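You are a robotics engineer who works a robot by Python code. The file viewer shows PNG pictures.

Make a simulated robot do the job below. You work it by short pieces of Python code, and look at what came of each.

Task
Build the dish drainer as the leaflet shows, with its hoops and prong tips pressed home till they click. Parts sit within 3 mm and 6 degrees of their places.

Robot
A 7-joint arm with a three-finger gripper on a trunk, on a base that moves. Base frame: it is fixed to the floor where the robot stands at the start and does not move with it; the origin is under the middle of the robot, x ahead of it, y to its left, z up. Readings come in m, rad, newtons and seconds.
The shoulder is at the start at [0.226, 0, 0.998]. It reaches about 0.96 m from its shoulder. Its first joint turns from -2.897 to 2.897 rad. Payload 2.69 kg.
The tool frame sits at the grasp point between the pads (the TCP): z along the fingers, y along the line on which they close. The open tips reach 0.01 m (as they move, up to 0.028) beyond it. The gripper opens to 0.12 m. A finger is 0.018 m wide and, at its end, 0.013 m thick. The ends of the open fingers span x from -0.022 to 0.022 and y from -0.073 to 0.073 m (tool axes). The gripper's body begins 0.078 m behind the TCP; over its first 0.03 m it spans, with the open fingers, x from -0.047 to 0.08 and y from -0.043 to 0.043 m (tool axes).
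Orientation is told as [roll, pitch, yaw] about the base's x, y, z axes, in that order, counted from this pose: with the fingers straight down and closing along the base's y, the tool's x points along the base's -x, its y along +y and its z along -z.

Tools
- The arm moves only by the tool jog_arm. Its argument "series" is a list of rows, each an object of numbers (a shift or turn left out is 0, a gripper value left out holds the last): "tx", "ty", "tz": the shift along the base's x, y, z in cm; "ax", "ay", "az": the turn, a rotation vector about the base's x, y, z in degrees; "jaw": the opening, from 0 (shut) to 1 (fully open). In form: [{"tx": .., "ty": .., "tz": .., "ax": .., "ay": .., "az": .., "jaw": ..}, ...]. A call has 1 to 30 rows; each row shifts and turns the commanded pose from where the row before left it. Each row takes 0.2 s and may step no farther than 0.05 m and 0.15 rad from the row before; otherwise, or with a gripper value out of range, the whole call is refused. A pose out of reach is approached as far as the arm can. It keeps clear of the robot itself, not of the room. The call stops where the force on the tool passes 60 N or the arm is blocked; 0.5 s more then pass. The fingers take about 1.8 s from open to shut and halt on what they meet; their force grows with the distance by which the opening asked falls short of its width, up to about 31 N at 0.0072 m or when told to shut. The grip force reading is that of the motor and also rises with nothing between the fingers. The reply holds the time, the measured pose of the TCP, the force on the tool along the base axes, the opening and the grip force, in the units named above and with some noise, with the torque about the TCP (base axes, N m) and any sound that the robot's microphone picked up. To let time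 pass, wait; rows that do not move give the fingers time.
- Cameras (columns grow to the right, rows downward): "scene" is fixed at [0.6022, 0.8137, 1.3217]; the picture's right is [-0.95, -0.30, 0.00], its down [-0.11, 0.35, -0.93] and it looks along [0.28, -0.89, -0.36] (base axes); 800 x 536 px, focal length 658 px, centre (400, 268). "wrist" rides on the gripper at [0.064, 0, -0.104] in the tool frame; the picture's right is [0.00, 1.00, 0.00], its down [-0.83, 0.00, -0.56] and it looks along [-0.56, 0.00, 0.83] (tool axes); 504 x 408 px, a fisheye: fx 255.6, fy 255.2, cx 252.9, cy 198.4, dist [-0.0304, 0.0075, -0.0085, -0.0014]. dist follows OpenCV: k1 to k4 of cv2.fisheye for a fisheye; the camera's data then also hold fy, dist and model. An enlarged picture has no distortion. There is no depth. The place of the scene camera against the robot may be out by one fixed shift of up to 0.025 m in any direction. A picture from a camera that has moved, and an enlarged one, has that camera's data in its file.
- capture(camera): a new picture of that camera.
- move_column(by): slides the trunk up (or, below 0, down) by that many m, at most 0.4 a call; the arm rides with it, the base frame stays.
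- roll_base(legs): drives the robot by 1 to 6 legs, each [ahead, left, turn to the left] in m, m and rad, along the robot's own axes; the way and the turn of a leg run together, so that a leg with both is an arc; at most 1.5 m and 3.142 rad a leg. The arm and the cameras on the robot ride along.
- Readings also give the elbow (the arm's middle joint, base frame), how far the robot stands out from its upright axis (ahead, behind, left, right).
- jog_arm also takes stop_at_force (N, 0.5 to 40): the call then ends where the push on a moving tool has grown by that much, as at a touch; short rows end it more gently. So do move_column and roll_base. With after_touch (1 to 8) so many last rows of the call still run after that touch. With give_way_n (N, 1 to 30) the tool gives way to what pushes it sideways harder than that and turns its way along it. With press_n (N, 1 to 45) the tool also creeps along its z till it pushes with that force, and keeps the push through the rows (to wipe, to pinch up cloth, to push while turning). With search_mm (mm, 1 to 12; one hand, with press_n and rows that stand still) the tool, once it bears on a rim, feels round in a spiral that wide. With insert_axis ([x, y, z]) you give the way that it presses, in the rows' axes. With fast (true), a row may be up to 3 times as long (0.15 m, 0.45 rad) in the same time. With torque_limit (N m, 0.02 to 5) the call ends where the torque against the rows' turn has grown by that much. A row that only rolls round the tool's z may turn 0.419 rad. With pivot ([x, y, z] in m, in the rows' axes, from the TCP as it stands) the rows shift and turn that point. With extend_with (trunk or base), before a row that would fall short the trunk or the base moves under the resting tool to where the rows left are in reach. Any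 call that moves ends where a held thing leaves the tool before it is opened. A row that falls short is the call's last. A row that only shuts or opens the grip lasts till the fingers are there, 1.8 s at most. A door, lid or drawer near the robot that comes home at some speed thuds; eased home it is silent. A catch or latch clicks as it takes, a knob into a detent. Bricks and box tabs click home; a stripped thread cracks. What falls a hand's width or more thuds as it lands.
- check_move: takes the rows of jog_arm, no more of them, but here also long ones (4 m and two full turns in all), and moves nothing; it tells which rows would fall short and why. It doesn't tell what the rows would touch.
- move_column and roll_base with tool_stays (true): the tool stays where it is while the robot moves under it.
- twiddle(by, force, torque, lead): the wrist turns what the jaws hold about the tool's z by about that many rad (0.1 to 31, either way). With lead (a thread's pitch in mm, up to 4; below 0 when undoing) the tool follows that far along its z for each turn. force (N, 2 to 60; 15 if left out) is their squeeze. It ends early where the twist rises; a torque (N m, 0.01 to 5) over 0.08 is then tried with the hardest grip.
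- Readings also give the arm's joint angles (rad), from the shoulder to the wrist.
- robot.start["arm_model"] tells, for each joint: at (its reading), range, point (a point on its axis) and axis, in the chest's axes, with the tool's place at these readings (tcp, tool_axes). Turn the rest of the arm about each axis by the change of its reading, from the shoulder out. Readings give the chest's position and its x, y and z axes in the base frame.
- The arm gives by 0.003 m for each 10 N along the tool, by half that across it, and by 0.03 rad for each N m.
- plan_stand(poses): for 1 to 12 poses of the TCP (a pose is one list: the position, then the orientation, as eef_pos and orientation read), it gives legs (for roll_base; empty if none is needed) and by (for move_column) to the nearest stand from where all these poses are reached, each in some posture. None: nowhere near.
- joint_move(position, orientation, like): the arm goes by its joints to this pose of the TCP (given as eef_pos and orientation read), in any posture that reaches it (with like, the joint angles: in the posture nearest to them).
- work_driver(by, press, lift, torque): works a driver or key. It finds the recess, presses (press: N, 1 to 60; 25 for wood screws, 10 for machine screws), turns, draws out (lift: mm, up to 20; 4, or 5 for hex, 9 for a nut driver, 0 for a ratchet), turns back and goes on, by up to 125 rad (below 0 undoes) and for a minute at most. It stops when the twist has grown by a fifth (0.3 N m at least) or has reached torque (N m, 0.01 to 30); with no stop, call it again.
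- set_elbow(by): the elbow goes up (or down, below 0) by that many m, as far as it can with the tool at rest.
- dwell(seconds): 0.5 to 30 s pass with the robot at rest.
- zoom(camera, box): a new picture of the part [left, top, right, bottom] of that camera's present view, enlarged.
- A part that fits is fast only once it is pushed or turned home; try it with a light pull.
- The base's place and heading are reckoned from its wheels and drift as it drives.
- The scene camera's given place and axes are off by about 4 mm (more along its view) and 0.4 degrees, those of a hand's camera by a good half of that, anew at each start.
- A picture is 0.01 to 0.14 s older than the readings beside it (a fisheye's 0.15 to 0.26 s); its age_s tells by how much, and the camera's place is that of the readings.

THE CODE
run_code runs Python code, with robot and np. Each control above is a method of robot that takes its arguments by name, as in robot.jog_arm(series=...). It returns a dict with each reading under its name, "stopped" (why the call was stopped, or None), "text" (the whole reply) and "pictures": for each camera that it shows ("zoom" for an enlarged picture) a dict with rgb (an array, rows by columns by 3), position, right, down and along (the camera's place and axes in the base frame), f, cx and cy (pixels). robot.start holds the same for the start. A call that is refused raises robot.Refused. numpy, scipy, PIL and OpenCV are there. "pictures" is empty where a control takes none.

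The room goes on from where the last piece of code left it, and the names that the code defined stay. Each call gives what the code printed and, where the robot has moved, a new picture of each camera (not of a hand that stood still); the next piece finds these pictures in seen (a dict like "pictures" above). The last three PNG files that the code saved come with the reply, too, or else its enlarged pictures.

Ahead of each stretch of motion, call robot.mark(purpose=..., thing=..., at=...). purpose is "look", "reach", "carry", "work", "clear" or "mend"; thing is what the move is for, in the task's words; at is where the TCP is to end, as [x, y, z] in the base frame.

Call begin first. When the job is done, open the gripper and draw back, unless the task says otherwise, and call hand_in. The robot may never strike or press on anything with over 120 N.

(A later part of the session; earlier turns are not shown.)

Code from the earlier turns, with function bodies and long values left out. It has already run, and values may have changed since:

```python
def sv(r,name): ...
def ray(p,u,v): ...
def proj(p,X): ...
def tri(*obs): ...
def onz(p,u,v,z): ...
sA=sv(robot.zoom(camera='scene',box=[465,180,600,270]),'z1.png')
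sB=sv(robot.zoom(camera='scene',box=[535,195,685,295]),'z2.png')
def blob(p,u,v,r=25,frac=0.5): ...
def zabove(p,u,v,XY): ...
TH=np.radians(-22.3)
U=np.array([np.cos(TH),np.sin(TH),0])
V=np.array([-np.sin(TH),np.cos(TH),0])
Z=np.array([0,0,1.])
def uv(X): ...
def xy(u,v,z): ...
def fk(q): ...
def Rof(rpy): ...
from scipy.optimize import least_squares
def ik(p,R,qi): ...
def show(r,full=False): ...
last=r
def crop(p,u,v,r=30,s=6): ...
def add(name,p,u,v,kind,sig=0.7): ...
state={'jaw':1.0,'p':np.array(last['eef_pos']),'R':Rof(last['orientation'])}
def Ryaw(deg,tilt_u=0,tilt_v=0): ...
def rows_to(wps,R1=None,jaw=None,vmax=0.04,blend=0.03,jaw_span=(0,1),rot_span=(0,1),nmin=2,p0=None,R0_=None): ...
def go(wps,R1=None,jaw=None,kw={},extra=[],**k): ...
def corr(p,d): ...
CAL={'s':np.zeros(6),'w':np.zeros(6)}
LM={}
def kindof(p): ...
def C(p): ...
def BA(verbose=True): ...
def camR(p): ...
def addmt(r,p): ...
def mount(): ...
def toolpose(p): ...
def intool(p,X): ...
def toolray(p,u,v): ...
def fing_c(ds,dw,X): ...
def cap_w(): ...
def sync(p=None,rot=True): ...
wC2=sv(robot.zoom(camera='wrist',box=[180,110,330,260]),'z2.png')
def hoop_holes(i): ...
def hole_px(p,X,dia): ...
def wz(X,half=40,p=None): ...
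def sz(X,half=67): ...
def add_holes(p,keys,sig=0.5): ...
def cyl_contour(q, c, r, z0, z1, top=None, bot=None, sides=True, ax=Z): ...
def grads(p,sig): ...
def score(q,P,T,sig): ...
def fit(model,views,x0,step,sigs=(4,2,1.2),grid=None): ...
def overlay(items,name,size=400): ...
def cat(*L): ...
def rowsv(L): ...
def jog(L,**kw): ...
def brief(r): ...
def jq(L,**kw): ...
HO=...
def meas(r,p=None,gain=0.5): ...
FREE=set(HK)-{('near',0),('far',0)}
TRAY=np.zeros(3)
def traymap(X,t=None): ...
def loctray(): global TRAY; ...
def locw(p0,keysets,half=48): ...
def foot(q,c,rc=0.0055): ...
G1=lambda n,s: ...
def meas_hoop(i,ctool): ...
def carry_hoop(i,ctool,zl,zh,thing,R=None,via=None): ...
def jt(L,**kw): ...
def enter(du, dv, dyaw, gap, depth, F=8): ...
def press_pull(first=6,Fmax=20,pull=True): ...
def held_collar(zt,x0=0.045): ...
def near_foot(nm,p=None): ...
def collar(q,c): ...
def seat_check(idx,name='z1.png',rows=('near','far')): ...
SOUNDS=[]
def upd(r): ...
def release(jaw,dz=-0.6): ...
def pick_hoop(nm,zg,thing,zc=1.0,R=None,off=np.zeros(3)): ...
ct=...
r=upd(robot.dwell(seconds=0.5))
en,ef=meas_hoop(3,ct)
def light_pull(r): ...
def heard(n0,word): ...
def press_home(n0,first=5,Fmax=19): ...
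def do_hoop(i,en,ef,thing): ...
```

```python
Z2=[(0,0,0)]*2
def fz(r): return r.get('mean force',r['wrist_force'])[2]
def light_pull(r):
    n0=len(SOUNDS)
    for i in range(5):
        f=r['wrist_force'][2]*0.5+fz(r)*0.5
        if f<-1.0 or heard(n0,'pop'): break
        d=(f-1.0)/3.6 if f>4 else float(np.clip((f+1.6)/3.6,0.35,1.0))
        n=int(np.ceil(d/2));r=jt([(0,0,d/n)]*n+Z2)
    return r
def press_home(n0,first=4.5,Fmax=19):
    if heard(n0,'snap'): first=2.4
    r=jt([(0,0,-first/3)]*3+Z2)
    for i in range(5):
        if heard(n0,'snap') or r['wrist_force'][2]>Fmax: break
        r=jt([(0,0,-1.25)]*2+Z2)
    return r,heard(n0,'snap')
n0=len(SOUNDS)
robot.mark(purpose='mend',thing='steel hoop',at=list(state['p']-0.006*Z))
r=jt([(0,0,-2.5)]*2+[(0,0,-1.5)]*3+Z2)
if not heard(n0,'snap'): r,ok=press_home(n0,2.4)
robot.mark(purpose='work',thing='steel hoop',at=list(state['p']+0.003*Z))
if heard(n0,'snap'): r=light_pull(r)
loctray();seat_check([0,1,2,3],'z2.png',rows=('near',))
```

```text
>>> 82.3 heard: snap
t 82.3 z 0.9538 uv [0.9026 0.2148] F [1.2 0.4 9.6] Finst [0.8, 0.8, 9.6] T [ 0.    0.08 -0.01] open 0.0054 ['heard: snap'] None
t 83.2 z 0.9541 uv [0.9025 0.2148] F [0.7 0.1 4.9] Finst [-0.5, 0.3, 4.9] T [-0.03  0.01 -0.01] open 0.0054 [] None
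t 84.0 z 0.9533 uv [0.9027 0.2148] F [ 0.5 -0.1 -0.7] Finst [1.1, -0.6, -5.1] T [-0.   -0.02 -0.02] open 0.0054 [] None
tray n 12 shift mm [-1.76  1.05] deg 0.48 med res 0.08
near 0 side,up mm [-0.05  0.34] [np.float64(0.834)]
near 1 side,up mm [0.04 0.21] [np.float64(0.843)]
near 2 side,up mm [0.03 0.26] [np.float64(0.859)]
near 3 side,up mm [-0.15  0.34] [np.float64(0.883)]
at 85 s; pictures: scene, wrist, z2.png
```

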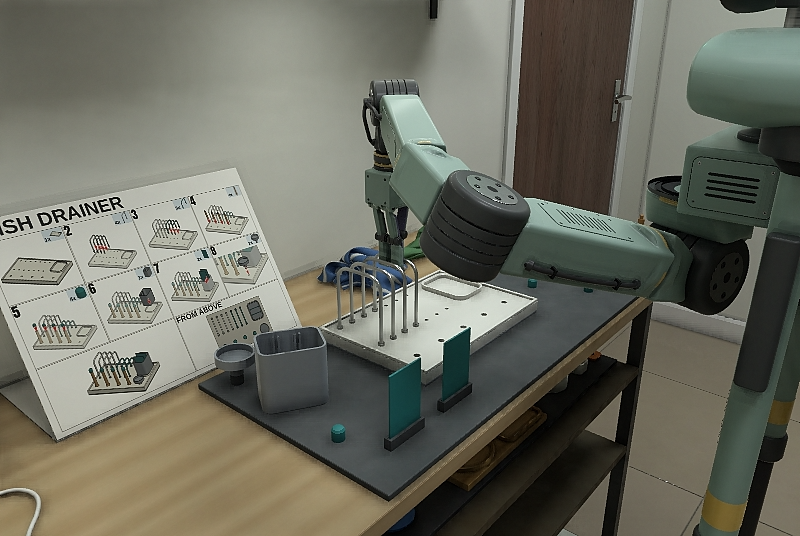

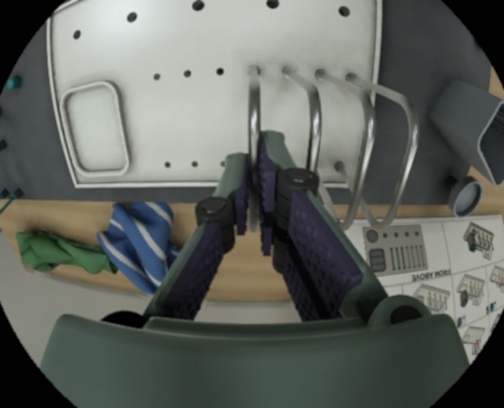

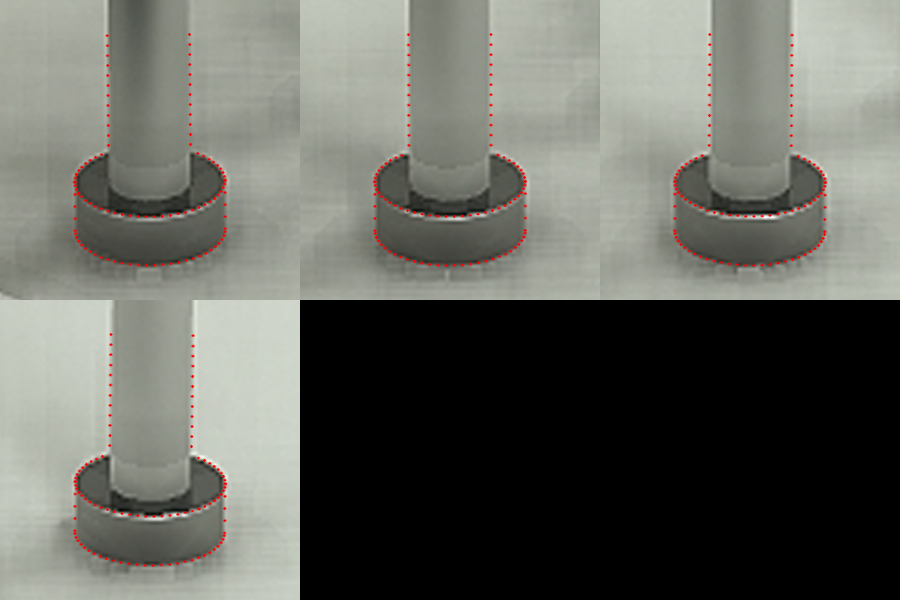

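```python
n0=len(SOUNDS)
robot.mark(purpose='clear',thing='steel hoop',at=list(state['p']+0.04*Z))
r=release(0.125,dz=-1.0)
if len(SOUNDS)==n0:
    print(uv(state['p']));state['p']=0.5*state['p']+0.25*(toolpose(cap_w())[0]+np.array(r['eef_pos']))
    RT=Ryaw(0.0,tilt_u=5)
    r=pick_hoop('T1',0.905,'teal hoop',zc=0.99,R=RT,off=-0.0011*V)
    loctray();seat_check([3],'z2.png')
    def held_collar(zt,x0=0.045,y0=0.0):
        p=cap_w();t,R=toolpose(p);w=C(wz(t+R@np.array([x0,y0,zt]),42,p))
        y,sc=fit(lambda q,y:foot(q,t+R@np.r_[y,zt]),[w],[x0,y0],[.001]*2,sigs=(3,2,1.2),grid=[(a*.0008,b*.0008) for a in range(-4,5) for b in range(-6,7)])
        overlay([(w,foot(w,t+R@np.r_[y,zt])[0])],'z1.png');print('collar',y,sc);return np.r_[y,zt]
    ct=held_collar(0.074,y0=-0.0055)
```

```text
t 85.3 z 0.9534 uv [0.9017 0.2158] F [ 0.5 -0.1  0. ] Finst [0.4, -0.3, 0.0] T [-0.01 -0.    0.  ] open 0.0147 [] None
[0.9021 0.214  0.9541]
t 89.4 pos [0.8067, -0.5252, 0.9047] rpy [0.089, 0.003, -0.383] F [0.0, -0.8, 0.3] T [0.0, 0.05, -0.02] open 0.0054 grip 30.1 stopped None
   mean force: [0.04, -0.12, -0.11] | joint angles: [-0.199, 1.909, 1.574, 1.504, 1.253, 1.676, 1.838] | joints allow a turn about the tool's z of: [1.222, -4.887]
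   uv [ 0.9457 -0.1798  0.9047] cmd [ 0.9462 -0.1794  0.905 ] yaw 0.36
   meas-cmd mm [ 0.5 -0.1 -0.9] deg [0.08 0.16 0.34]
tray n 12 shift mm [-1.97  1.36] deg 0.498 med res 0.07
near 3 side,up mm [-0.12  0.29] [np.float64(0.901)]
far 3 side,up mm [0.09 0.02] [np.float64(0.782)]
collar [ 0.0435 -0.0057] [np.float64(0.889)]
at 89 s; pictures: scene, wrist, z2.png, z1.png
```

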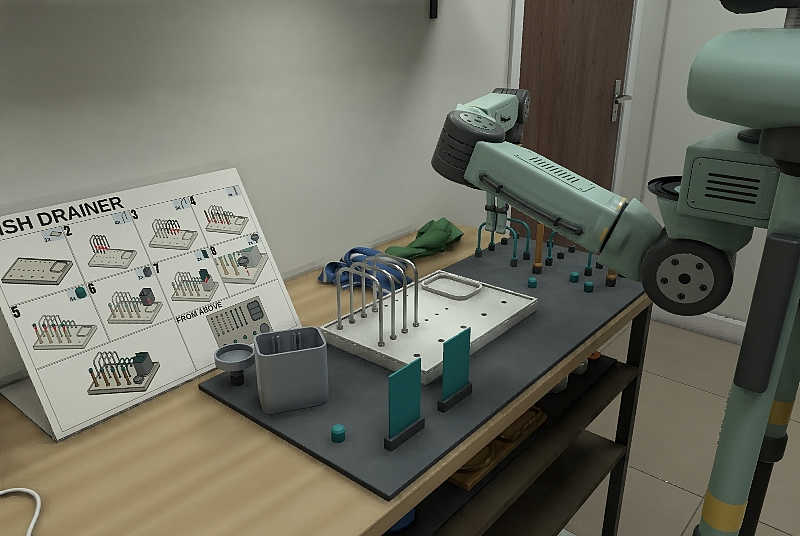

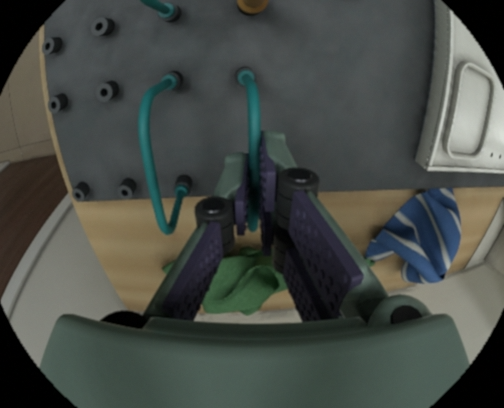

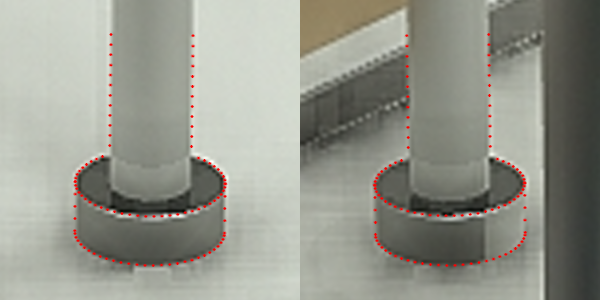

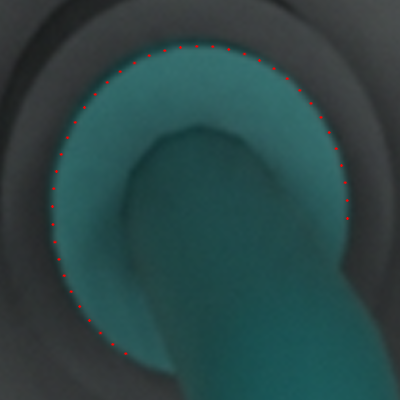

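```python
def carry_hoop(i,ctool,zl,zh,thing,R=None,via=None,up=0.03):
    n,f=hoop_holes(i);tgt=n-R@np.array(ctool);tgt[2]=zh;p0=state['p']
    wps=[np.r_[p0[:2],zl],via,np.r_[(tgt-0.008*V)[:2],zh+up],tgt]
    ck=robot.check_move(series=rows_to(wps,R,blend=[0.03,0.06,0.03],vmax=0.045))['text']
    if 'every row' not in ck: print(ck);return
    robot.mark(purpose='carry',thing=thing,at=[tgt[0],tgt[1],zh-0.022])
    r=go(wps,R,blend=[0.03,0.06,0.03],vmax=0.045,extra=[{},{}]);return r
r=carry_hoop(4,ct,0.965,0.932,'teal hoop',via=xy(0.93,-0.05,0.968),R=Ryaw(0.25,tilt_u=5))
if r:
    meas(r,gain=0.3);en,ef=meas_hoop(4,ct)
    sv(robot.zoom(camera='scene',box=[350,210,485,330]),'z2.png')
```

```text
t 92.3 pos [0.902, -0.1705, 0.9328] rpy [0.089, 0.003, -0.383] F [0.6, 0.3, -1.5] T [-0.04, -0.02, -0.02] open 0.0054 grip 29.7 stopped None
   mean force: [-0.18, 0.27, -0.98] | joint angles: [-1.176, 1.84, 1.302, 1.972, 1.272, 1.772, 2.297] | joints allow a turn about the tool's z of: [0.698, -1.92]
   uv [0.8992 0.1845 0.9328] cmd [0.9011 0.1844 0.932 ] yaw 0.36
   meas-cmd mm [-1.5  0.6  0.5] deg [0.13 0.16 0.08]
tray n 12 shift mm [-1.97  1.36] deg 0.497 med res 0.05
locw n 8 d [-0.71 -1.08  0.02  0.37 -0.72  1.26] maxres 0.53
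score [np.float64(0.962), np.float64(0.88)] [np.float64(0.761)] err near [-2.38  0.37 24.05] far [-2.31  0.36 24.05] yaw err deg -0.0 in tool [ 0.0447 -0.0067  0.0742]
z2.png (536, 800, 3)
at 92 s; pictures: scene, wrist, z1.png, z2.png
```

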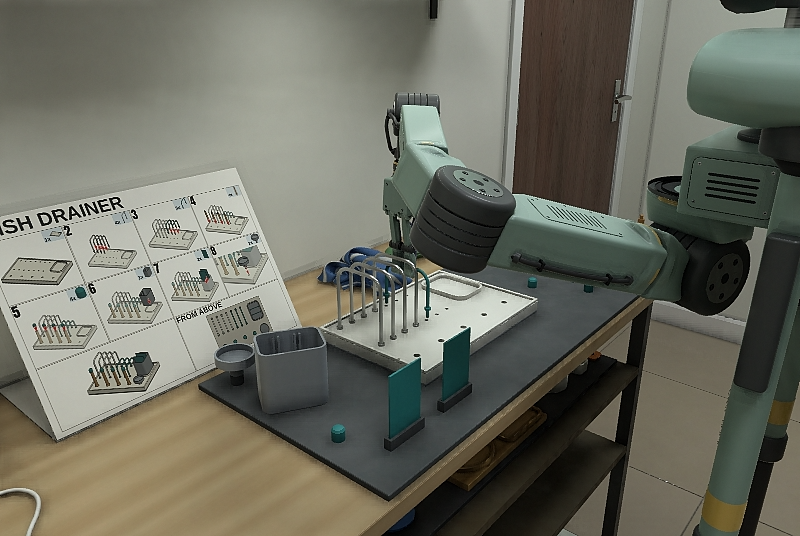

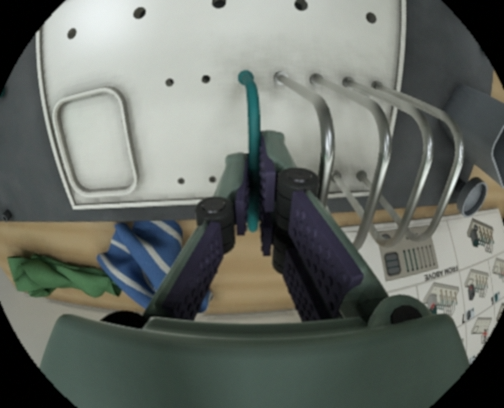

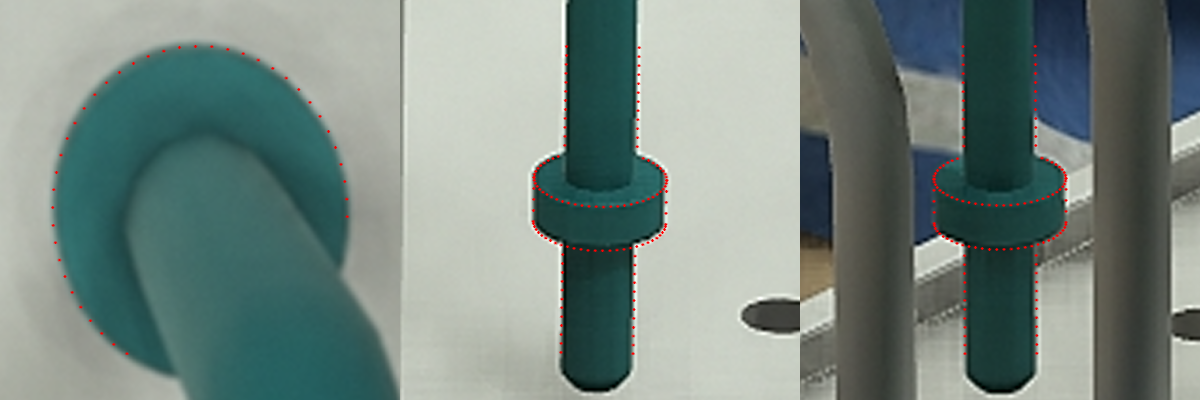

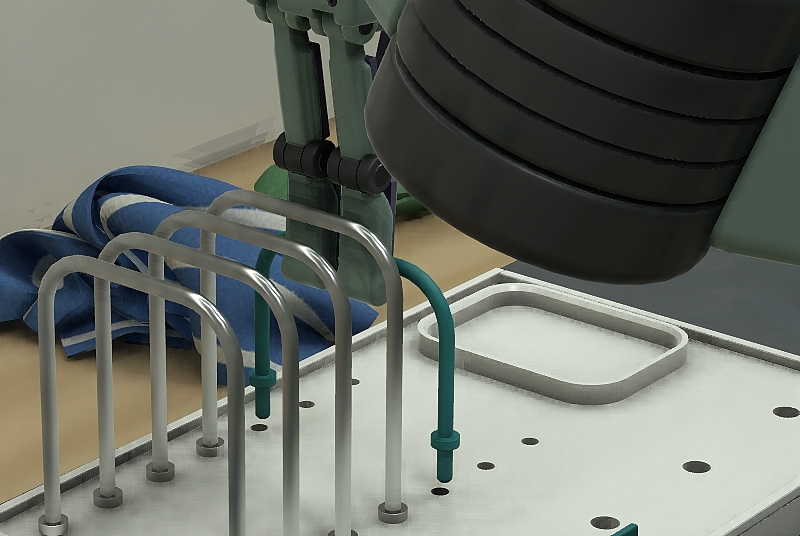

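```python
print(last['elbow'],uv(np.array(last['elbow'])))
def do_hoop(i,en,ef,thing,k=0.85):
    e=(en+ef)/2;dy=-np.degrees((ef[1]-en[1])/90);n0=len(SOUNDS)
    robot.mark(purpose='work',thing=thing,at=list(state['p']-Z*(e[2]-4)/1000))
    r=enter(-e[0]*k,-e[1]*k,dy*0.7 if abs(dy)>0.15 else 0,e[2]-18.5,13.5)
    ok=False
    if not r['stopped'] or heard(n0,'snap'):
        r,ok=press_home(n0)
    FREE.discard(('near',i));FREE.discard(('far',i))
    loctray();seat_check([i],'z2.png');print('ok',ok);return ok
ok=do_hoop(4,en,ef,'teal hoop')
```

```text
[0.7472, 0.1337, 1.1065] [0.6406 0.4072 1.1065]
t 94.5 z 0.9128 uv [0.9033 0.186 ] F [-0.7 -0.3 -0.7] Finst [-0.8, 0.0, -0.7] T [-0.04  0.04  0.04] open 0.0054 [] None
   >>> 95.6 heard: snap
t 95.6 z 0.9124 uv [0.9012 0.1856] F [-3.1 -1.5  7.7] Finst [-3.7, -0.7, 7.2] T [ 0.01  0.   -0.01] open 0.0054 ['heard: snap'] None
tray n 9 shift mm [-1.61  0.84] deg 0.485 med res 0.05
near 4 side,up mm [-0.    0.16] [np.float64(0.965)]
far 4 side,up mm [ 0.06 -0.02] [np.float64(0.94)]
ok True
at 96 s; pictures: scene, wrist, z2.png
```

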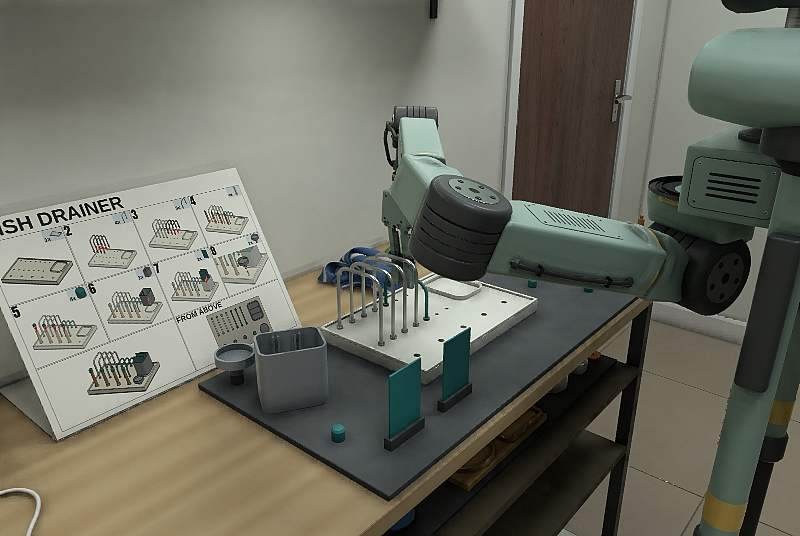

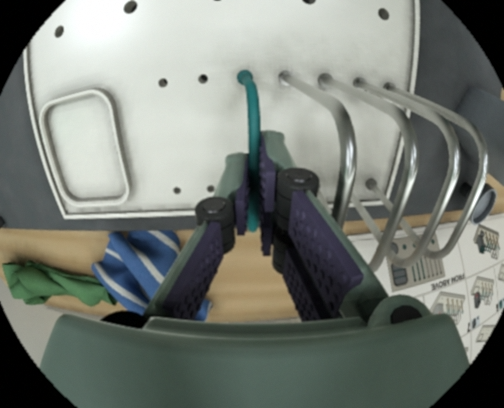

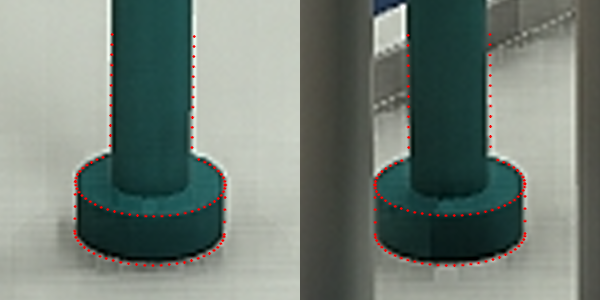

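```python
def let_go(jaw,thing):
    n0=len(SOUNDS);f=fz(last)
    robot.mark(purpose='clear',thing=thing,at=list(state['p']+0.04*Z))
    d=max((f-3.5)/3.6,0)
    r=jt(([(0,0,d)] if d>0.3 else [])+[(0,0,0,None,jaw)]);state['jaw']=jaw
    t=0.5*(toolpose(cap_w())[0]+np.array(r['eef_pos']));print('   meas-cmd',np.round(uv(t-state['p'])*1000,1));state['p']=0.6*state['p']+0.4*t
    return len(SOUNDS)==n0
if let_go(0.1,'teal hoop'):
    r=pick_hoop('T2',0.905,'teal hoop',zc=0.975,R=Ryaw(0.0))
    loctray();seat_check([4],'z2.png')
    ct=held_collar(0.074)
```

```text
t 96.4 z 0.9087 uv [0.9003 0.186 ] F [-0.  -1.  -0.4] Finst [-0.4, -0.9, -0.4] T [-0.02  0.   -0.01] open 0.012 [] None
   meas-cmd [-1.9  1.5 -0. ]
t 101.1 pos [0.7877, -0.5759, 0.9045] rpy [-0.002, 0.001, -0.384] F [0.3, 0.7, -0.3] T [0.02, -0.01, -0.02] open 0.0054 grip 29.6 stopped None
   mean force: [-0.13, -0.32, -0.29] | joint angles: [-0.101, 1.902, 1.592, 1.415, 1.239, 1.602, 1.829] | joints allow a turn about the tool's z of: [1.222, -4.887]
   uv [ 0.9473 -0.2339  0.9045] cmd [ 0.946  -0.2324  0.905 ] yaw 0.3
   meas-cmd mm [ 1.3 -1.3 -0. ] deg [-0.    0.01  0.23]
tray n 9 shift mm [-1.89  1.31] deg 0.499 med res 0.05
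near 4 side,up mm [-0.12  0.02] [np.float64(0.972)]
far 4 side,up mm [-0.09 -0.15] [np.float64(0.946)]
collar [0.0444 0.0009] [np.float64(0.901)]
at 101 s; pictures: scene, wrist, z2.png, z1.png
```

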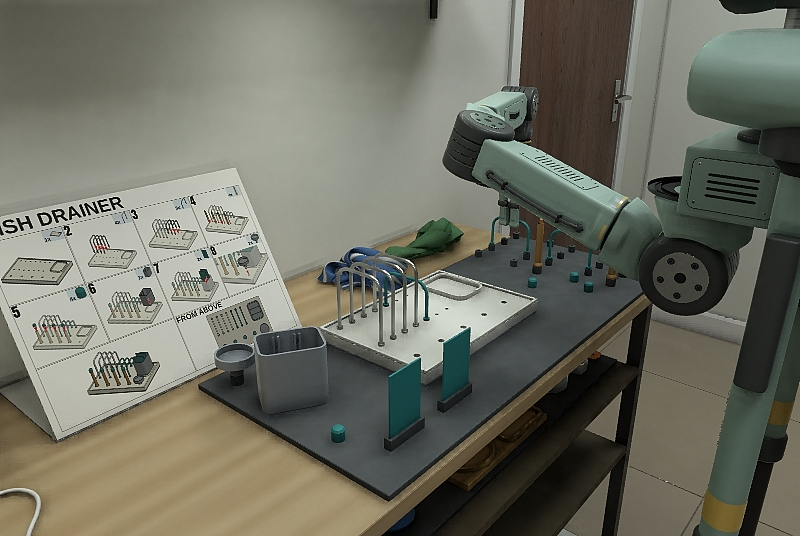

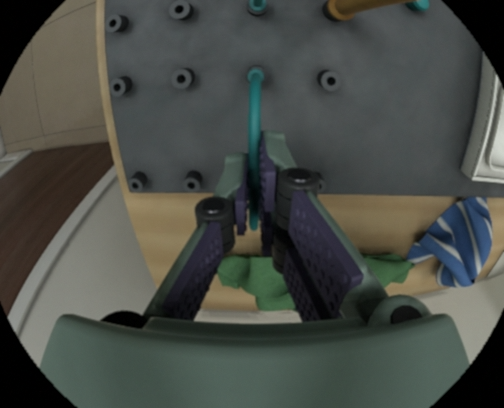

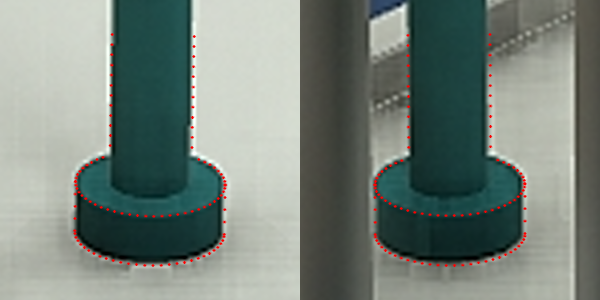

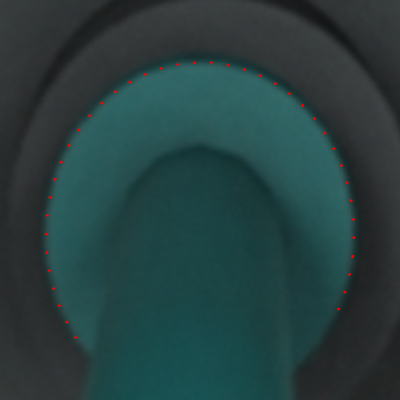

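```python
def meas_hoop(i,ctool):
    loctray();p=cap_w()
    o=[j for j in range(7) if j!=i]
    o=sorted([j for j in o if ('near',j) in FREE],key=lambda j:abs(j-i))[:3]
    dW=locw(p,[[('near',j) for j in o],[('far',j) for j in o]]+[[('big',j)] for j in range(5) if proj(C(p),LM['big',j])[0][1]>4],half=36)
    t,R=toolpose(p);x0=t+R@np.array(ctool)
    qw=corr(wz(x0,42,p),CAL['w']+dW);qs=C(sz(np.array([x0,x0+0.09*U])-0.008*Z))
    xn,sc=fit(foot,[qw,qs],x0,[.001]*3,sigs=(3,2,1.2),grid=G1(3,0.0008))
    def far(y): return xn+0.09*np.array([np.cos(TH+y[0])*np.cos(y[1]),np.sin(TH+y[0])*np.cos(y[1]),np.sin(y[1])])
    y,sf=fit(lambda q,y:foot(q,far(y)),[qs],[0,0],[.01,.01],sigs=(3,2,1.2),grid=[(a*.006,b*.006) for a in range(-3,4) for b in range(-3,4)]);xf=far(y)
    overlay([(qw,foot(qw,xn)[0]),(qs,foot(qs,xn)[0]),(qs,foot(qs,xf)[0])],'z1.png')
    en,ef=uv(xn-LM['near',i])*1000,uv(xf-LM['far',i])*1000
    print('score',sc,sf,'err near',en.round(2),'far',ef.round(2),'yaw err deg',round(np.degrees((ef[1]-en[1])/90),2),'in tool',intool(p,xn))
    return en,ef
r=carry_hoop(5,ct,0.965,0.932,'teal hoop',via=xy(0.935,-0.05,0.968),R=Ryaw(0.25))
if r:
    meas(r,gain=0.3);en,ef=meas_hoop(5,ct)
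```

```text
t 104.3 pos [0.8923, -0.1981, 0.9302] rpy [-0.003, 0.001, -0.384] F [-0.1, -0.3, -1.3] T [0.0, 0.0, 0.04] open 0.0054 grip 29.6 stopped None
   mean force: [-0.08, 0.2, -0.71] | joint angles: [-1.155, 1.843, 1.299, 1.967, 1.21, 1.707, 2.269] | joints allow a turn about the tool's z of: [0.698, -1.92]
   uv [0.9007 0.1553 0.9302] cmd [0.9022 0.1553 0.932 ] yaw 0.3
   meas-cmd mm [-1.  -0.  -1.3] deg [-0.15  0.07 -0.02]
tray n 9 shift mm [-1.88  1.31] deg 0.5 med res 0.04
locw n 5 d [ 0.53 -1.85 -0.92 -7.69  0.45 -1.87] maxres 11.96
score [np.float64(0.96), np.float64(0.864)] [np.float64(0.704)] err near [-1.45 -0.46 22.79] far [-1.42 -0.5  23.58] yaw err deg -0.03 in tool [0.0452 0.0006 0.0748]
at 104 s; pictures: scene, wrist, z1.png
```

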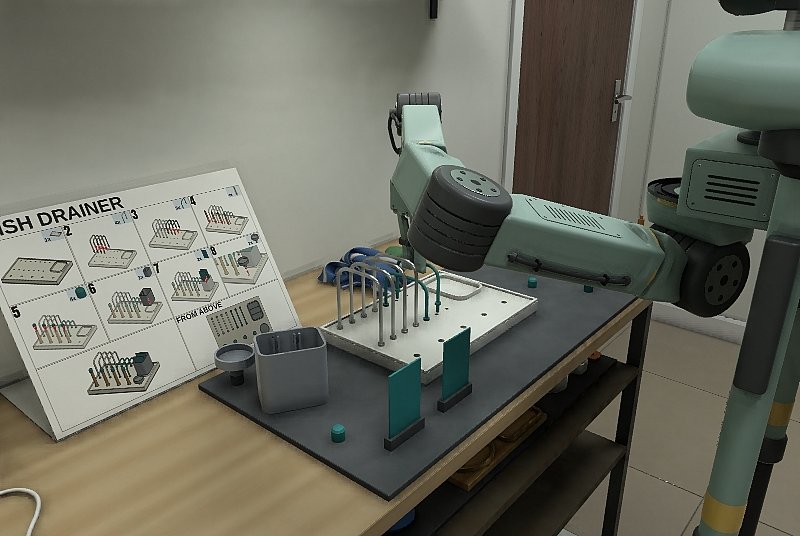

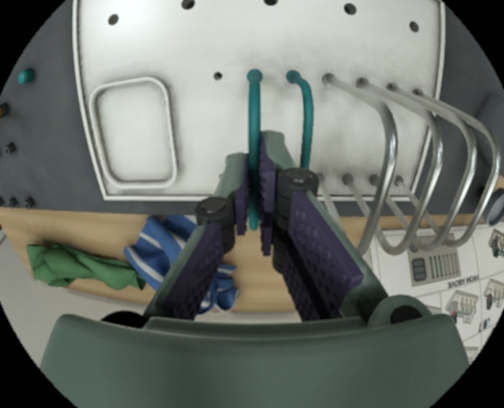

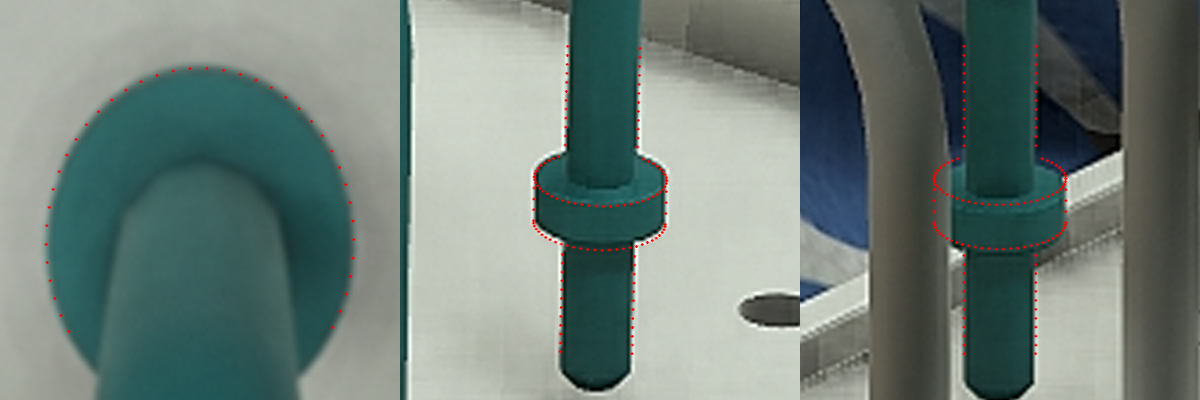

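```python
def locw(p0,keysets,half=48,verbose=False):
    L=[]
    for ks in keysets:
        ks=[k for k in ks if k in FREE]
        if not ks: continue
        c=proj(C(p0),np.array([LM[k] for k in ks]))
        if len(ks)==1 and (c[0,1]<4 or c[0,0]<10 or c[0,0]>494 or c[0,1]>315): continue
        z=wz(np.array([LM[k] for k in ks]),half,p0)
        for k in ks:
            cc=proj(C(p0),LM[k])[0]
            if 192<cc[0]<325 and cc[1]>128 and (cc[1]>160 or 218<cc[0]<300): continue
            h=hole_px(z,LM[k],0.011 if k[0]=='big' else 0.007)
            if h: L.append((z,k,h))
    while True:
        def f(d):
            return np.concatenate([(proj(corr(z,CAL['w']+d),LM[k])[0]-h)/0.4 for z,k,h in L]+[d[:3]/0.0008,d[3:]/0.0015])
        s=least_squares(f,np.zeros(6),loss='cauchy',x_scale=0.001)
        e=np.linalg.norm(s.fun[:-6].reshape(-1,2),axis=1)*0.4
        if len(L)>2 and e.max()>1.5: print('drop',L[e.argmax()][1],e.max());L.pop(e.argmax())
        else: break
    print('locw',[l[1] for l in L],'d',np.round(s.x*1000,2),'res',e.round(1));return s.x
en,ef=meas_hoop(5,ct)
```

```text
tray n 9 shift mm [-1.88  1.31] deg 0.499 med res 0.03
locw [('near', 6), ('big', 0), ('big', 1), ('big', 4)] d [-0.03 -0.87  0.24  0.06  1.39  0.48] res [0.3 0.2 0.2 1.1]
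score [np.float64(0.959), np.float64(0.861)] [np.float64(0.704)] err near [-1.39 -0.67 22.69] far [-1.36 -0.57 23.55] yaw err deg 0.06 in tool [0.0451 0.0004 0.0749]
at 104 s; pictures: z1.png
```

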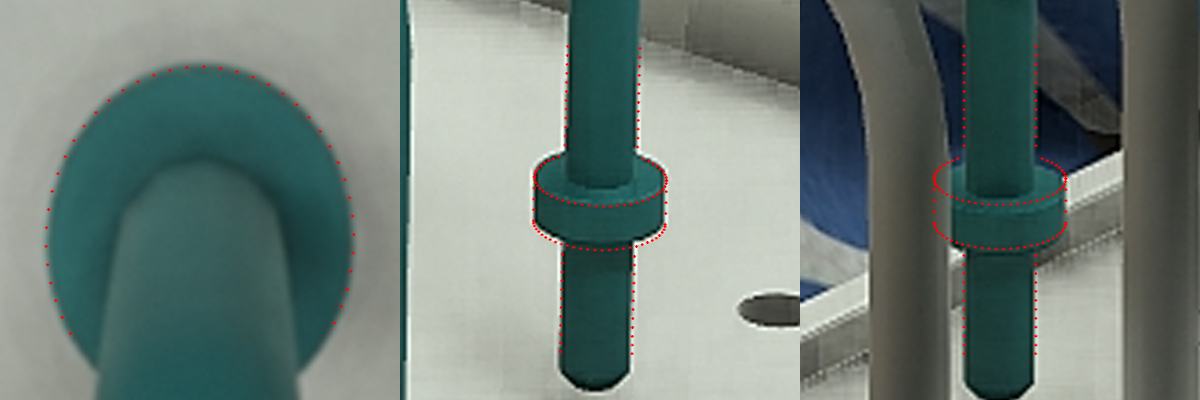

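```python
ok=do_hoop(5,en,ef,'teal hoop',k=0.7)
if ok and let_go(0.11,'teal hoop'):
    r=pick_hoop('T3',0.905,'teal hoop',zc=0.975,R=Ryaw(0.0))
    loctray();seat_check([4,5],'z2.png')
    ct=held_collar(0.074)
```

```text
t 106.5 z 0.914 uv [0.9045 0.1561] F [ 0.2 -0.3 -0.6] Finst [0.1, -0.4, -0.6] T [-0.03  0.02  0.01] open 0.0054 [] None
   >>> 107.5 heard: snap
t 107.5 z 0.9105 uv [0.9035 0.1556] F [0.1 0.3 9.4] Finst [1.5, 1.3, 8.6] T [-0.01  0.04 -0.01] open 0.0054 ['heard: snap'] None
tray n 7 shift mm [-1.71  1.02] deg 0.49 med res 0.04
near 5 side,up mm [-0.03  0.06] [np.float64(0.961)]
far 5 side,up mm [-0.34  0.05] [np.float64(0.761)]
ok True
t 108.2 z 0.9107 uv [0.9031 0.1563] F [0.4 0.1 0.2] Finst [0.4, -0.1, 0.2] T [0.   0.   0.02] open 0.0128 [] None
   meas-cmd [-0.3  0.6 -0.1]
t 112.5 pos [0.6563, -0.5185, 0.9036] rpy [-0.006, 0.002, -0.389] F [0.2, 0.8, 0.7] T [0.02, 0.0, 0.0] open 0.0056 grip 29.6 stopped None
   mean force: [0.05, -0.1, -0.06] | joint angles: [-0.182, 1.908, 1.45, 1.868, 1.213, 1.576, 1.44] | joints allow a turn about the tool's z of: [1.571, -4.538]
   uv [ 0.804  -0.2307  0.9036] cmd [ 0.8043 -0.232   0.905 ] yaw 0.01
   meas-cmd mm [-0.8  1.3 -1.2] deg [-0.29  0.07 -0.02]
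tray n 7 shift mm [-1.59  0.8 ] deg 0.481 med res 0.03
near 4 side,up mm [-0.06  0.07] [np.float64(0.968)]
near 5 side,up mm [-0.08  0.13] [np.float64(0.966)]
far 4 side,up mm [-0.01  0.09] [np.float64(0.938)]
far 5 side,up mm [-0.3   0.14] [np.float64(0.745)]
collar [ 0.0446 -0.0004] [np.float64(0.898)]
at 113 s; pictures: scene, wrist, z2.png, z1.png
```

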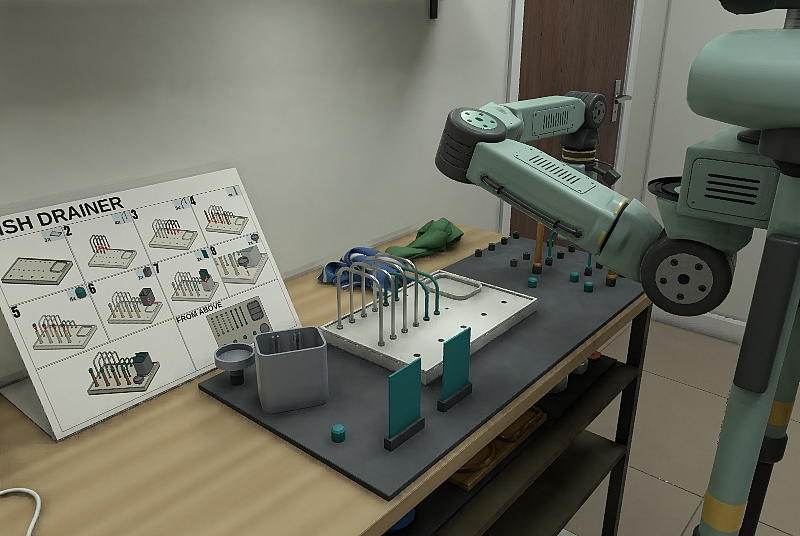

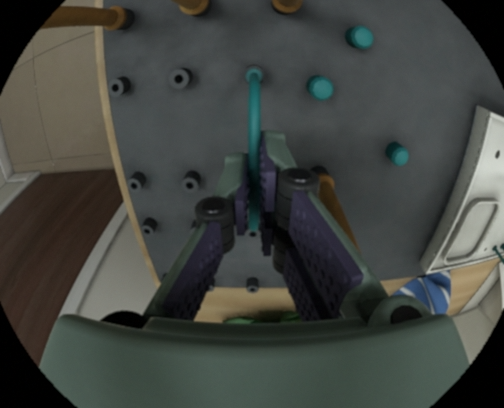

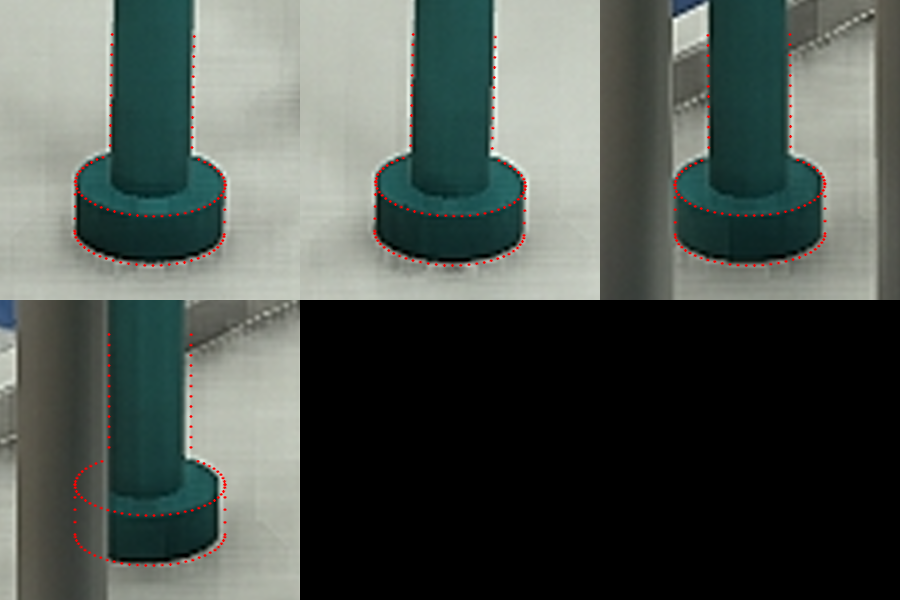

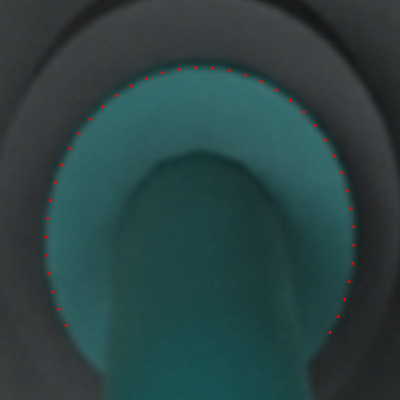

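```python
PLACED=[4,5]
def locw(p0,keysets,half=48,collars=()):
    L=[]
    for ks in keysets:
        ks=[k for k in ks if k in FREE]
        if not ks: continue
        c=proj(C(p0),np.array([LM[k] for k in ks]))
        if len(ks)==1 and (c[0,1]<4 or c[0,0]<10 or c[0,0]>494 or c[0,1]>315): continue
        z=wz(np.array([LM[k] for k in ks]),half,p0)
        for k in ks:
            cc=proj(C(p0),LM[k])[0]
            if 192<cc[0]<325 and cc[1]>128 and (cc[1]>160 or 218<cc[0]<300): continue
            h=hole_px(z,LM[k],0.011 if k[0]=='big' else 0.007)
            if h: L.append((z,k,LM[k],h,0.4))
    for k in collars:
        x0=LM[k]+0.004*Z;z=wz(x0,40,p0);w=C(z)
        y,sc=fit(lambda q,y:cyl_contour(q,np.r_[y,x0[2]],0.0055,-0.004,0,top=[(-180,180)],sides=False),[w],x0[:2],[.001]*2,sigs=(3,2,1.2),grid=[(a*.0007,b*.0007) for a in range(-3,4) for b in range(-3,4)])
        if sc[0]>0.45: L.append((z,k,x0,proj(w,np.r_[y,x0[2]])[0],1.2))
    while True:
        def f(d):
            return np.concatenate([(proj(corr(z,CAL['w']+d),X)[0]-h)/sg for z,k,X,h,sg in L]+[d[:3]/0.0008,d[3:]/0.0015])
        s=least_squares(f,np.zeros(6),loss='cauchy',x_scale=0.001)
        e=np.linalg.norm(s.fun[:-6].reshape(-1,2),axis=1)
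        if len(L)>2 and e.max()>4.5: print('drop',L[e.argmax()][1],e.max());L.pop(e.argmax())
        else: break
    print('locw',[l[1] for l in L],'d',np.round(s.x*1000,2),'res/sig',e.round(1));return s.x
def meas_hoop(i,ctool):
    loctray();p=cap_w()
    dW=locw(p,[[('big',j)] for j in range(5)],half=36,collars=[('near',j) for j in PLACED])
    t,R=toolpose(p);x0=t+R@np.array(ctool)
    qw=corr(wz(x0,42,p),CAL['w']+dW);qs=C(sz(np.array([x0,x0+0.09*U])-0.008*Z))
    xn,sc=fit(foot,[qw,qs],x0,[.001]*3,sigs=(3,2,1.2),grid=G1(3,0.0008))
    def far(y): return xn+0.09*np.array([np.cos(TH+y[0])*np.cos(y[1]),np.sin(TH+y[0])*np.cos(y[1]),np.sin(y[1])])
    y,sf=fit(lambda q,y:foot(q,far(y)),[qs],[0,0],[.01,.01],sigs=(3,2,1.2),grid=[(a*.006,b*.006) for a in range(-3,4) for b in range(-3,4)]);xf=far(y)
    overlay([(qw,foot(qw,xn)[0]),(qs,foot(qs,xn)[0]),(qs,foot(qs,xf)[0])],'z1.png')
    en,ef=uv(xn-LM['near',i])*1000,uv(xf-LM['far',i])*1000
    print('score',sc,sf,'err near',en.round(2),'far',ef.round(2),'yaw err deg',round(np.degrees((ef[1]-en[1])/90),2),'in tool',intool(p,xn))
    return en,ef
r=carry_hoop(6,ct-np.array([0.0008,0,0]) *-1,1.037,0.933,'teal hoop',via=xy(0.83,-0.10,1.037),R=Ryaw(0.25))
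if r:
    meas(r,gain=0.3);en,ef=meas_hoop(6,ct)
```

```text
t 115.8 pos [0.8834, -0.2257, 0.9331] rpy [-0.005, -0.001, -0.383] F [0.5, -0.4, -1.1] T [0.01, 0.03, 0.02] open 0.0056 grip 29.4 stopped None
   mean force: [-0.11, 0.19, -0.93] | joint angles: [-1.087, 1.838, 1.293, 1.972, 1.213, 1.709, 2.196] | joints allow a turn about the tool's z of: [0.873, -5.236]
   uv [0.903  0.1264 0.9331] cmd [0.9036 0.127  0.933 ] yaw 0.36
   meas-cmd mm [ 0.2 -0.4 -0.4] deg [-0.2  -0.1   0.12]
tray n 7 shift mm [-1.59  0.79] deg 0.48 med res 0.04
locw [('big', 0), ('big', 1), ('big', 4), ('near', 4), ('near', 5)] d [-0.35 -0.41 -1.31  0.24 -2.36 -0.29] res/sig [0.1 0.3 0.1 3.  1.4]
score [np.float64(0.957), np.float64(0.818)] [np.float64(0.47)] err near [ 0.63 -1.5  25.89] far [ 0.6  -1.27 26.03] yaw err deg 0.15 in tool [ 0.046  -0.0013  0.0724]
at 116 s; pictures: scene, wrist, z1.png
```

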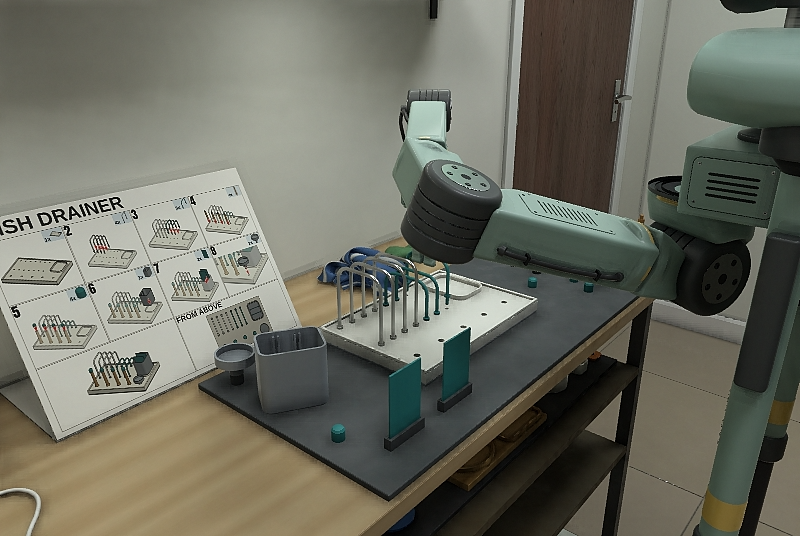

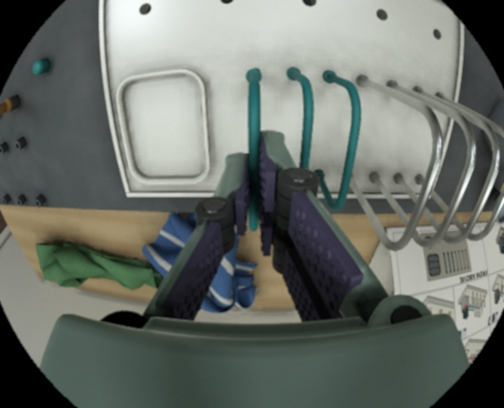

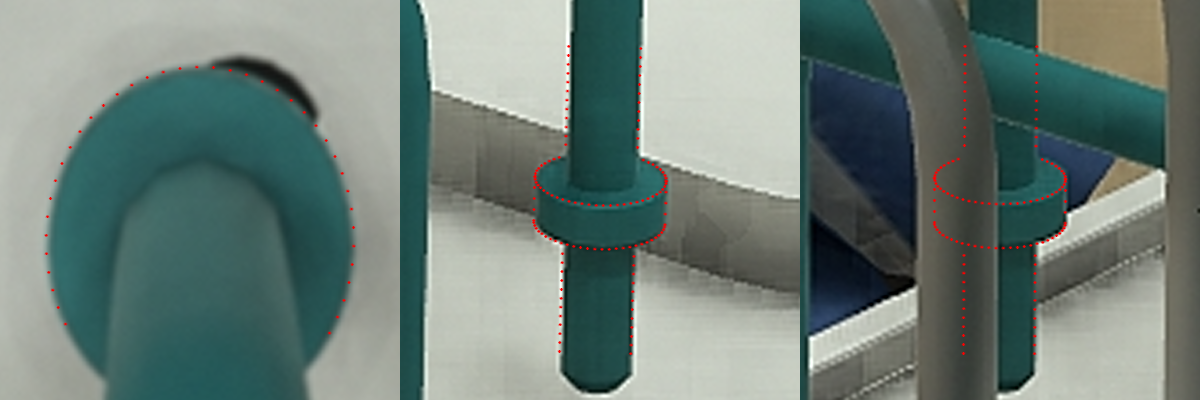

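```python
ok=do_hoop(6,en,ef,'teal hoop',k=0.8)
q=C(sB)
for nm,px in [('stud top',(441.5,185)),('shoulder',(437.5,206)),('cone top',(410,424)),('collar top',(408,434)),('collar bot',(407,444)),('stand bot',(403.5,479))]:
    print(nm,uv(zabove(q,*px,LM['P3'])))
d=(LM['P3']-q['position'])@q['along'];print('mm/px',d/q['f']*1000,'body',36*d/q['f'],'stud',20*d/q['f'],'collar',57*d/q['f'],'cap',52*d/q['f'])
```

```text
t 117.9 z 0.913 uv [0.9028 0.1278] F [-0.2  0.5  1.1] Finst [0.0, 0.5, 1.1] T [ 0.05  0.06 -0.02] open 0.0056 [] None
   >>> 119.0 heard: snap
t 119.0 z 0.9098 uv [0.9027 0.1269] F [-1.7 -0.7  9.1] Finst [-2.1, -0.2, 9.8] T [0.02 0.14 0.01] open 0.0056 ['heard: snap'] None
tray n 6 shift mm [-1.84  1.29] deg 0.495 med res 0.03
near 6 side,up mm [-0.03  0.01] [np.float64(0.97)]
far 6 side,up mm [ 0.62 -0.19] [np.float64(0.653)]
ok True
stud top [ 0.7011 -0.2108  0.928 ]
shoulder [ 0.7015 -0.2106  0.92  ]
cone top [ 0.7013 -0.2107  0.835 ]
collar top [ 0.7015 -0.2106  0.831 ]
collar bot [ 0.7014 -0.2107  0.827 ]
stand bot [ 0.7011 -0.2108  0.813 ]
mm/px 0.360293875945426 body 0.012970579534035336 stud 0.007205877518908521 collar 0.02053675092888928 cap 0.01873528154916215
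at 119 s; pictures: scene, wrist, z2.png
```

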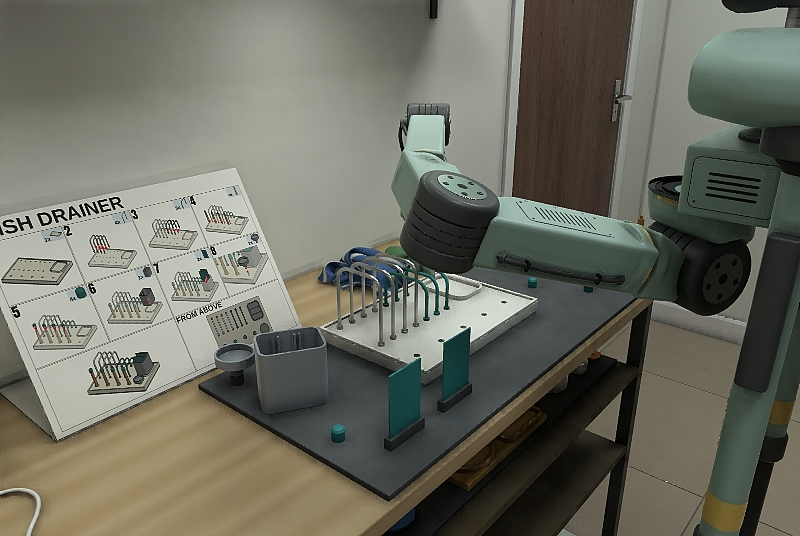

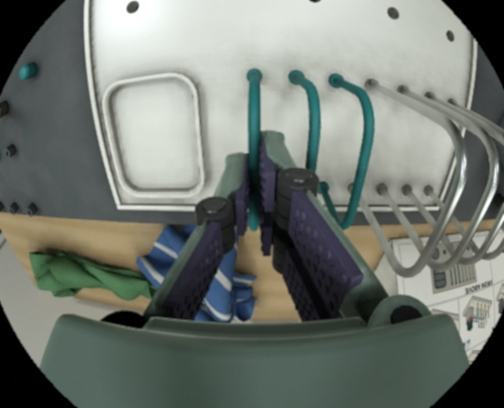

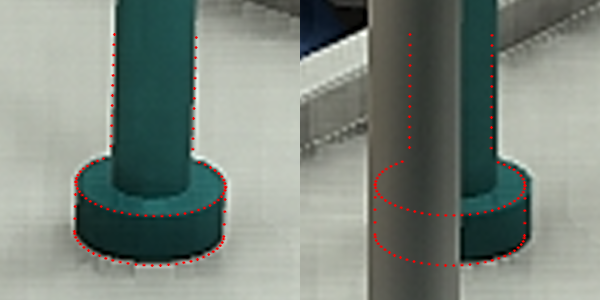

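```python
PLACED=[5,6]
pP=cap_w();dP=locw(pP,[[('big',j)] for j in range(5)],half=36,collars=[('near',j) for j in (4,5)])
wP=robot.zoom(camera='wrist',box=[85,60,235,215])['pictures']['zoom'];TRAY_P=TRAY.copy();sv({'pictures':{'zoom':wP}},'z3.png')
def pick(g,thing,zc,R,jaw,close=0.0,via=None,span=(0.2,1),blend=(0.02,0.03),vmax=0.045,rot_span=(0,1)):
    p0=state['p'];zc=zc if hasattr(zc,'__len__') else (zc,zc)
    wps=[np.r_[p0[:2],zc[0]]]+(via or [])+[np.r_[g[:2],zc[1]],g];bl=[blend[0]]+[0.06]*len(via or [])+[blend[1]]
    rows=rows_to(wps,R,jaw,blend=bl,vmax=vmax,jaw_span=span,rot_span=rot_span)
    ck=robot.check_move(series=rows[:30])['text']
    if 'every row' not in ck: print(ck);return
    robot.mark(purpose='reach',thing=thing,at=list(g))
    r=go(wps,R,jaw,blend=bl,vmax=vmax,jaw_span=span,rot_span=rot_span,extra=[{},{'jaw':close}] if close is not None else [{},{}])
    meas(r);return r
if let_go(0.11,'teal hoop'):
    g=np.r_[LM['P4'][:2],0.915]-0.0007*V
    r=pick(g,'prong',(0.96,0.985),Ryaw(0),0.3)
    loctray();seat_check([4,5,6],'z2.png',rows=('near',))
    w=sv(robot.zoom(camera='wrist',box=[195,70,315,190]),'z1.png')
```

```text
drop ('near', 4) 4.5455747515846605
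locw [('big', 0), ('big', 1), ('big', 4), ('near', 5)] d [ 0.39  0.99 -0.65 -0.03  1.07 -0.69] res/sig [0.1 0.1 0.1 2.2]
z3.png (504, 504, 3)
t 119.7 z 0.9091 uv [0.903  0.1278] F [ 0.3  0.5 -0.1] Finst [0.5, 0.3, -0.1] T [-0.01 -0.01 -0.01] open 0.0129 [] None
   meas-cmd [ 0.1 -0.3  0.3]
t 123.4 pos [0.7157, -0.4833, 0.9158] rpy [0.004, -0.001, -0.39] F [0.7, 0.3, -0.3] T [0.0, 0.0, -0.01] open 0.0129 grip 30.7 stopped None
   mean force: [0.05, -0.22, 0.02] | joint angles: [-0.332, 1.902, 1.415, 1.871, 1.211, 1.616, 1.578] | joints allow a turn about the tool's z of: [1.396, -4.712]
   uv [ 0.8456 -0.1756  0.9158] cmd [ 0.845  -0.1756  0.915 ] yaw -0.05
   meas-cmd mm [0.9 0.2 0.3] deg [ 0.19 -0.11 -0.08]
tray n 6 shift mm [-1.59  0.82] deg 0.48 med res 0.04
near 4 side,up mm [-0.06  0.08] [np.float64(0.969)]
near 5 side,up mm [-0.01  0.15] [np.float64(0.962)]
near 6 side,up mm [-0.05  0.15] [np.float64(0.965)]
z1.png (504, 504, 3)
at 123 s; pictures: scene, wrist, z3.png, z2.png, z1.png
```

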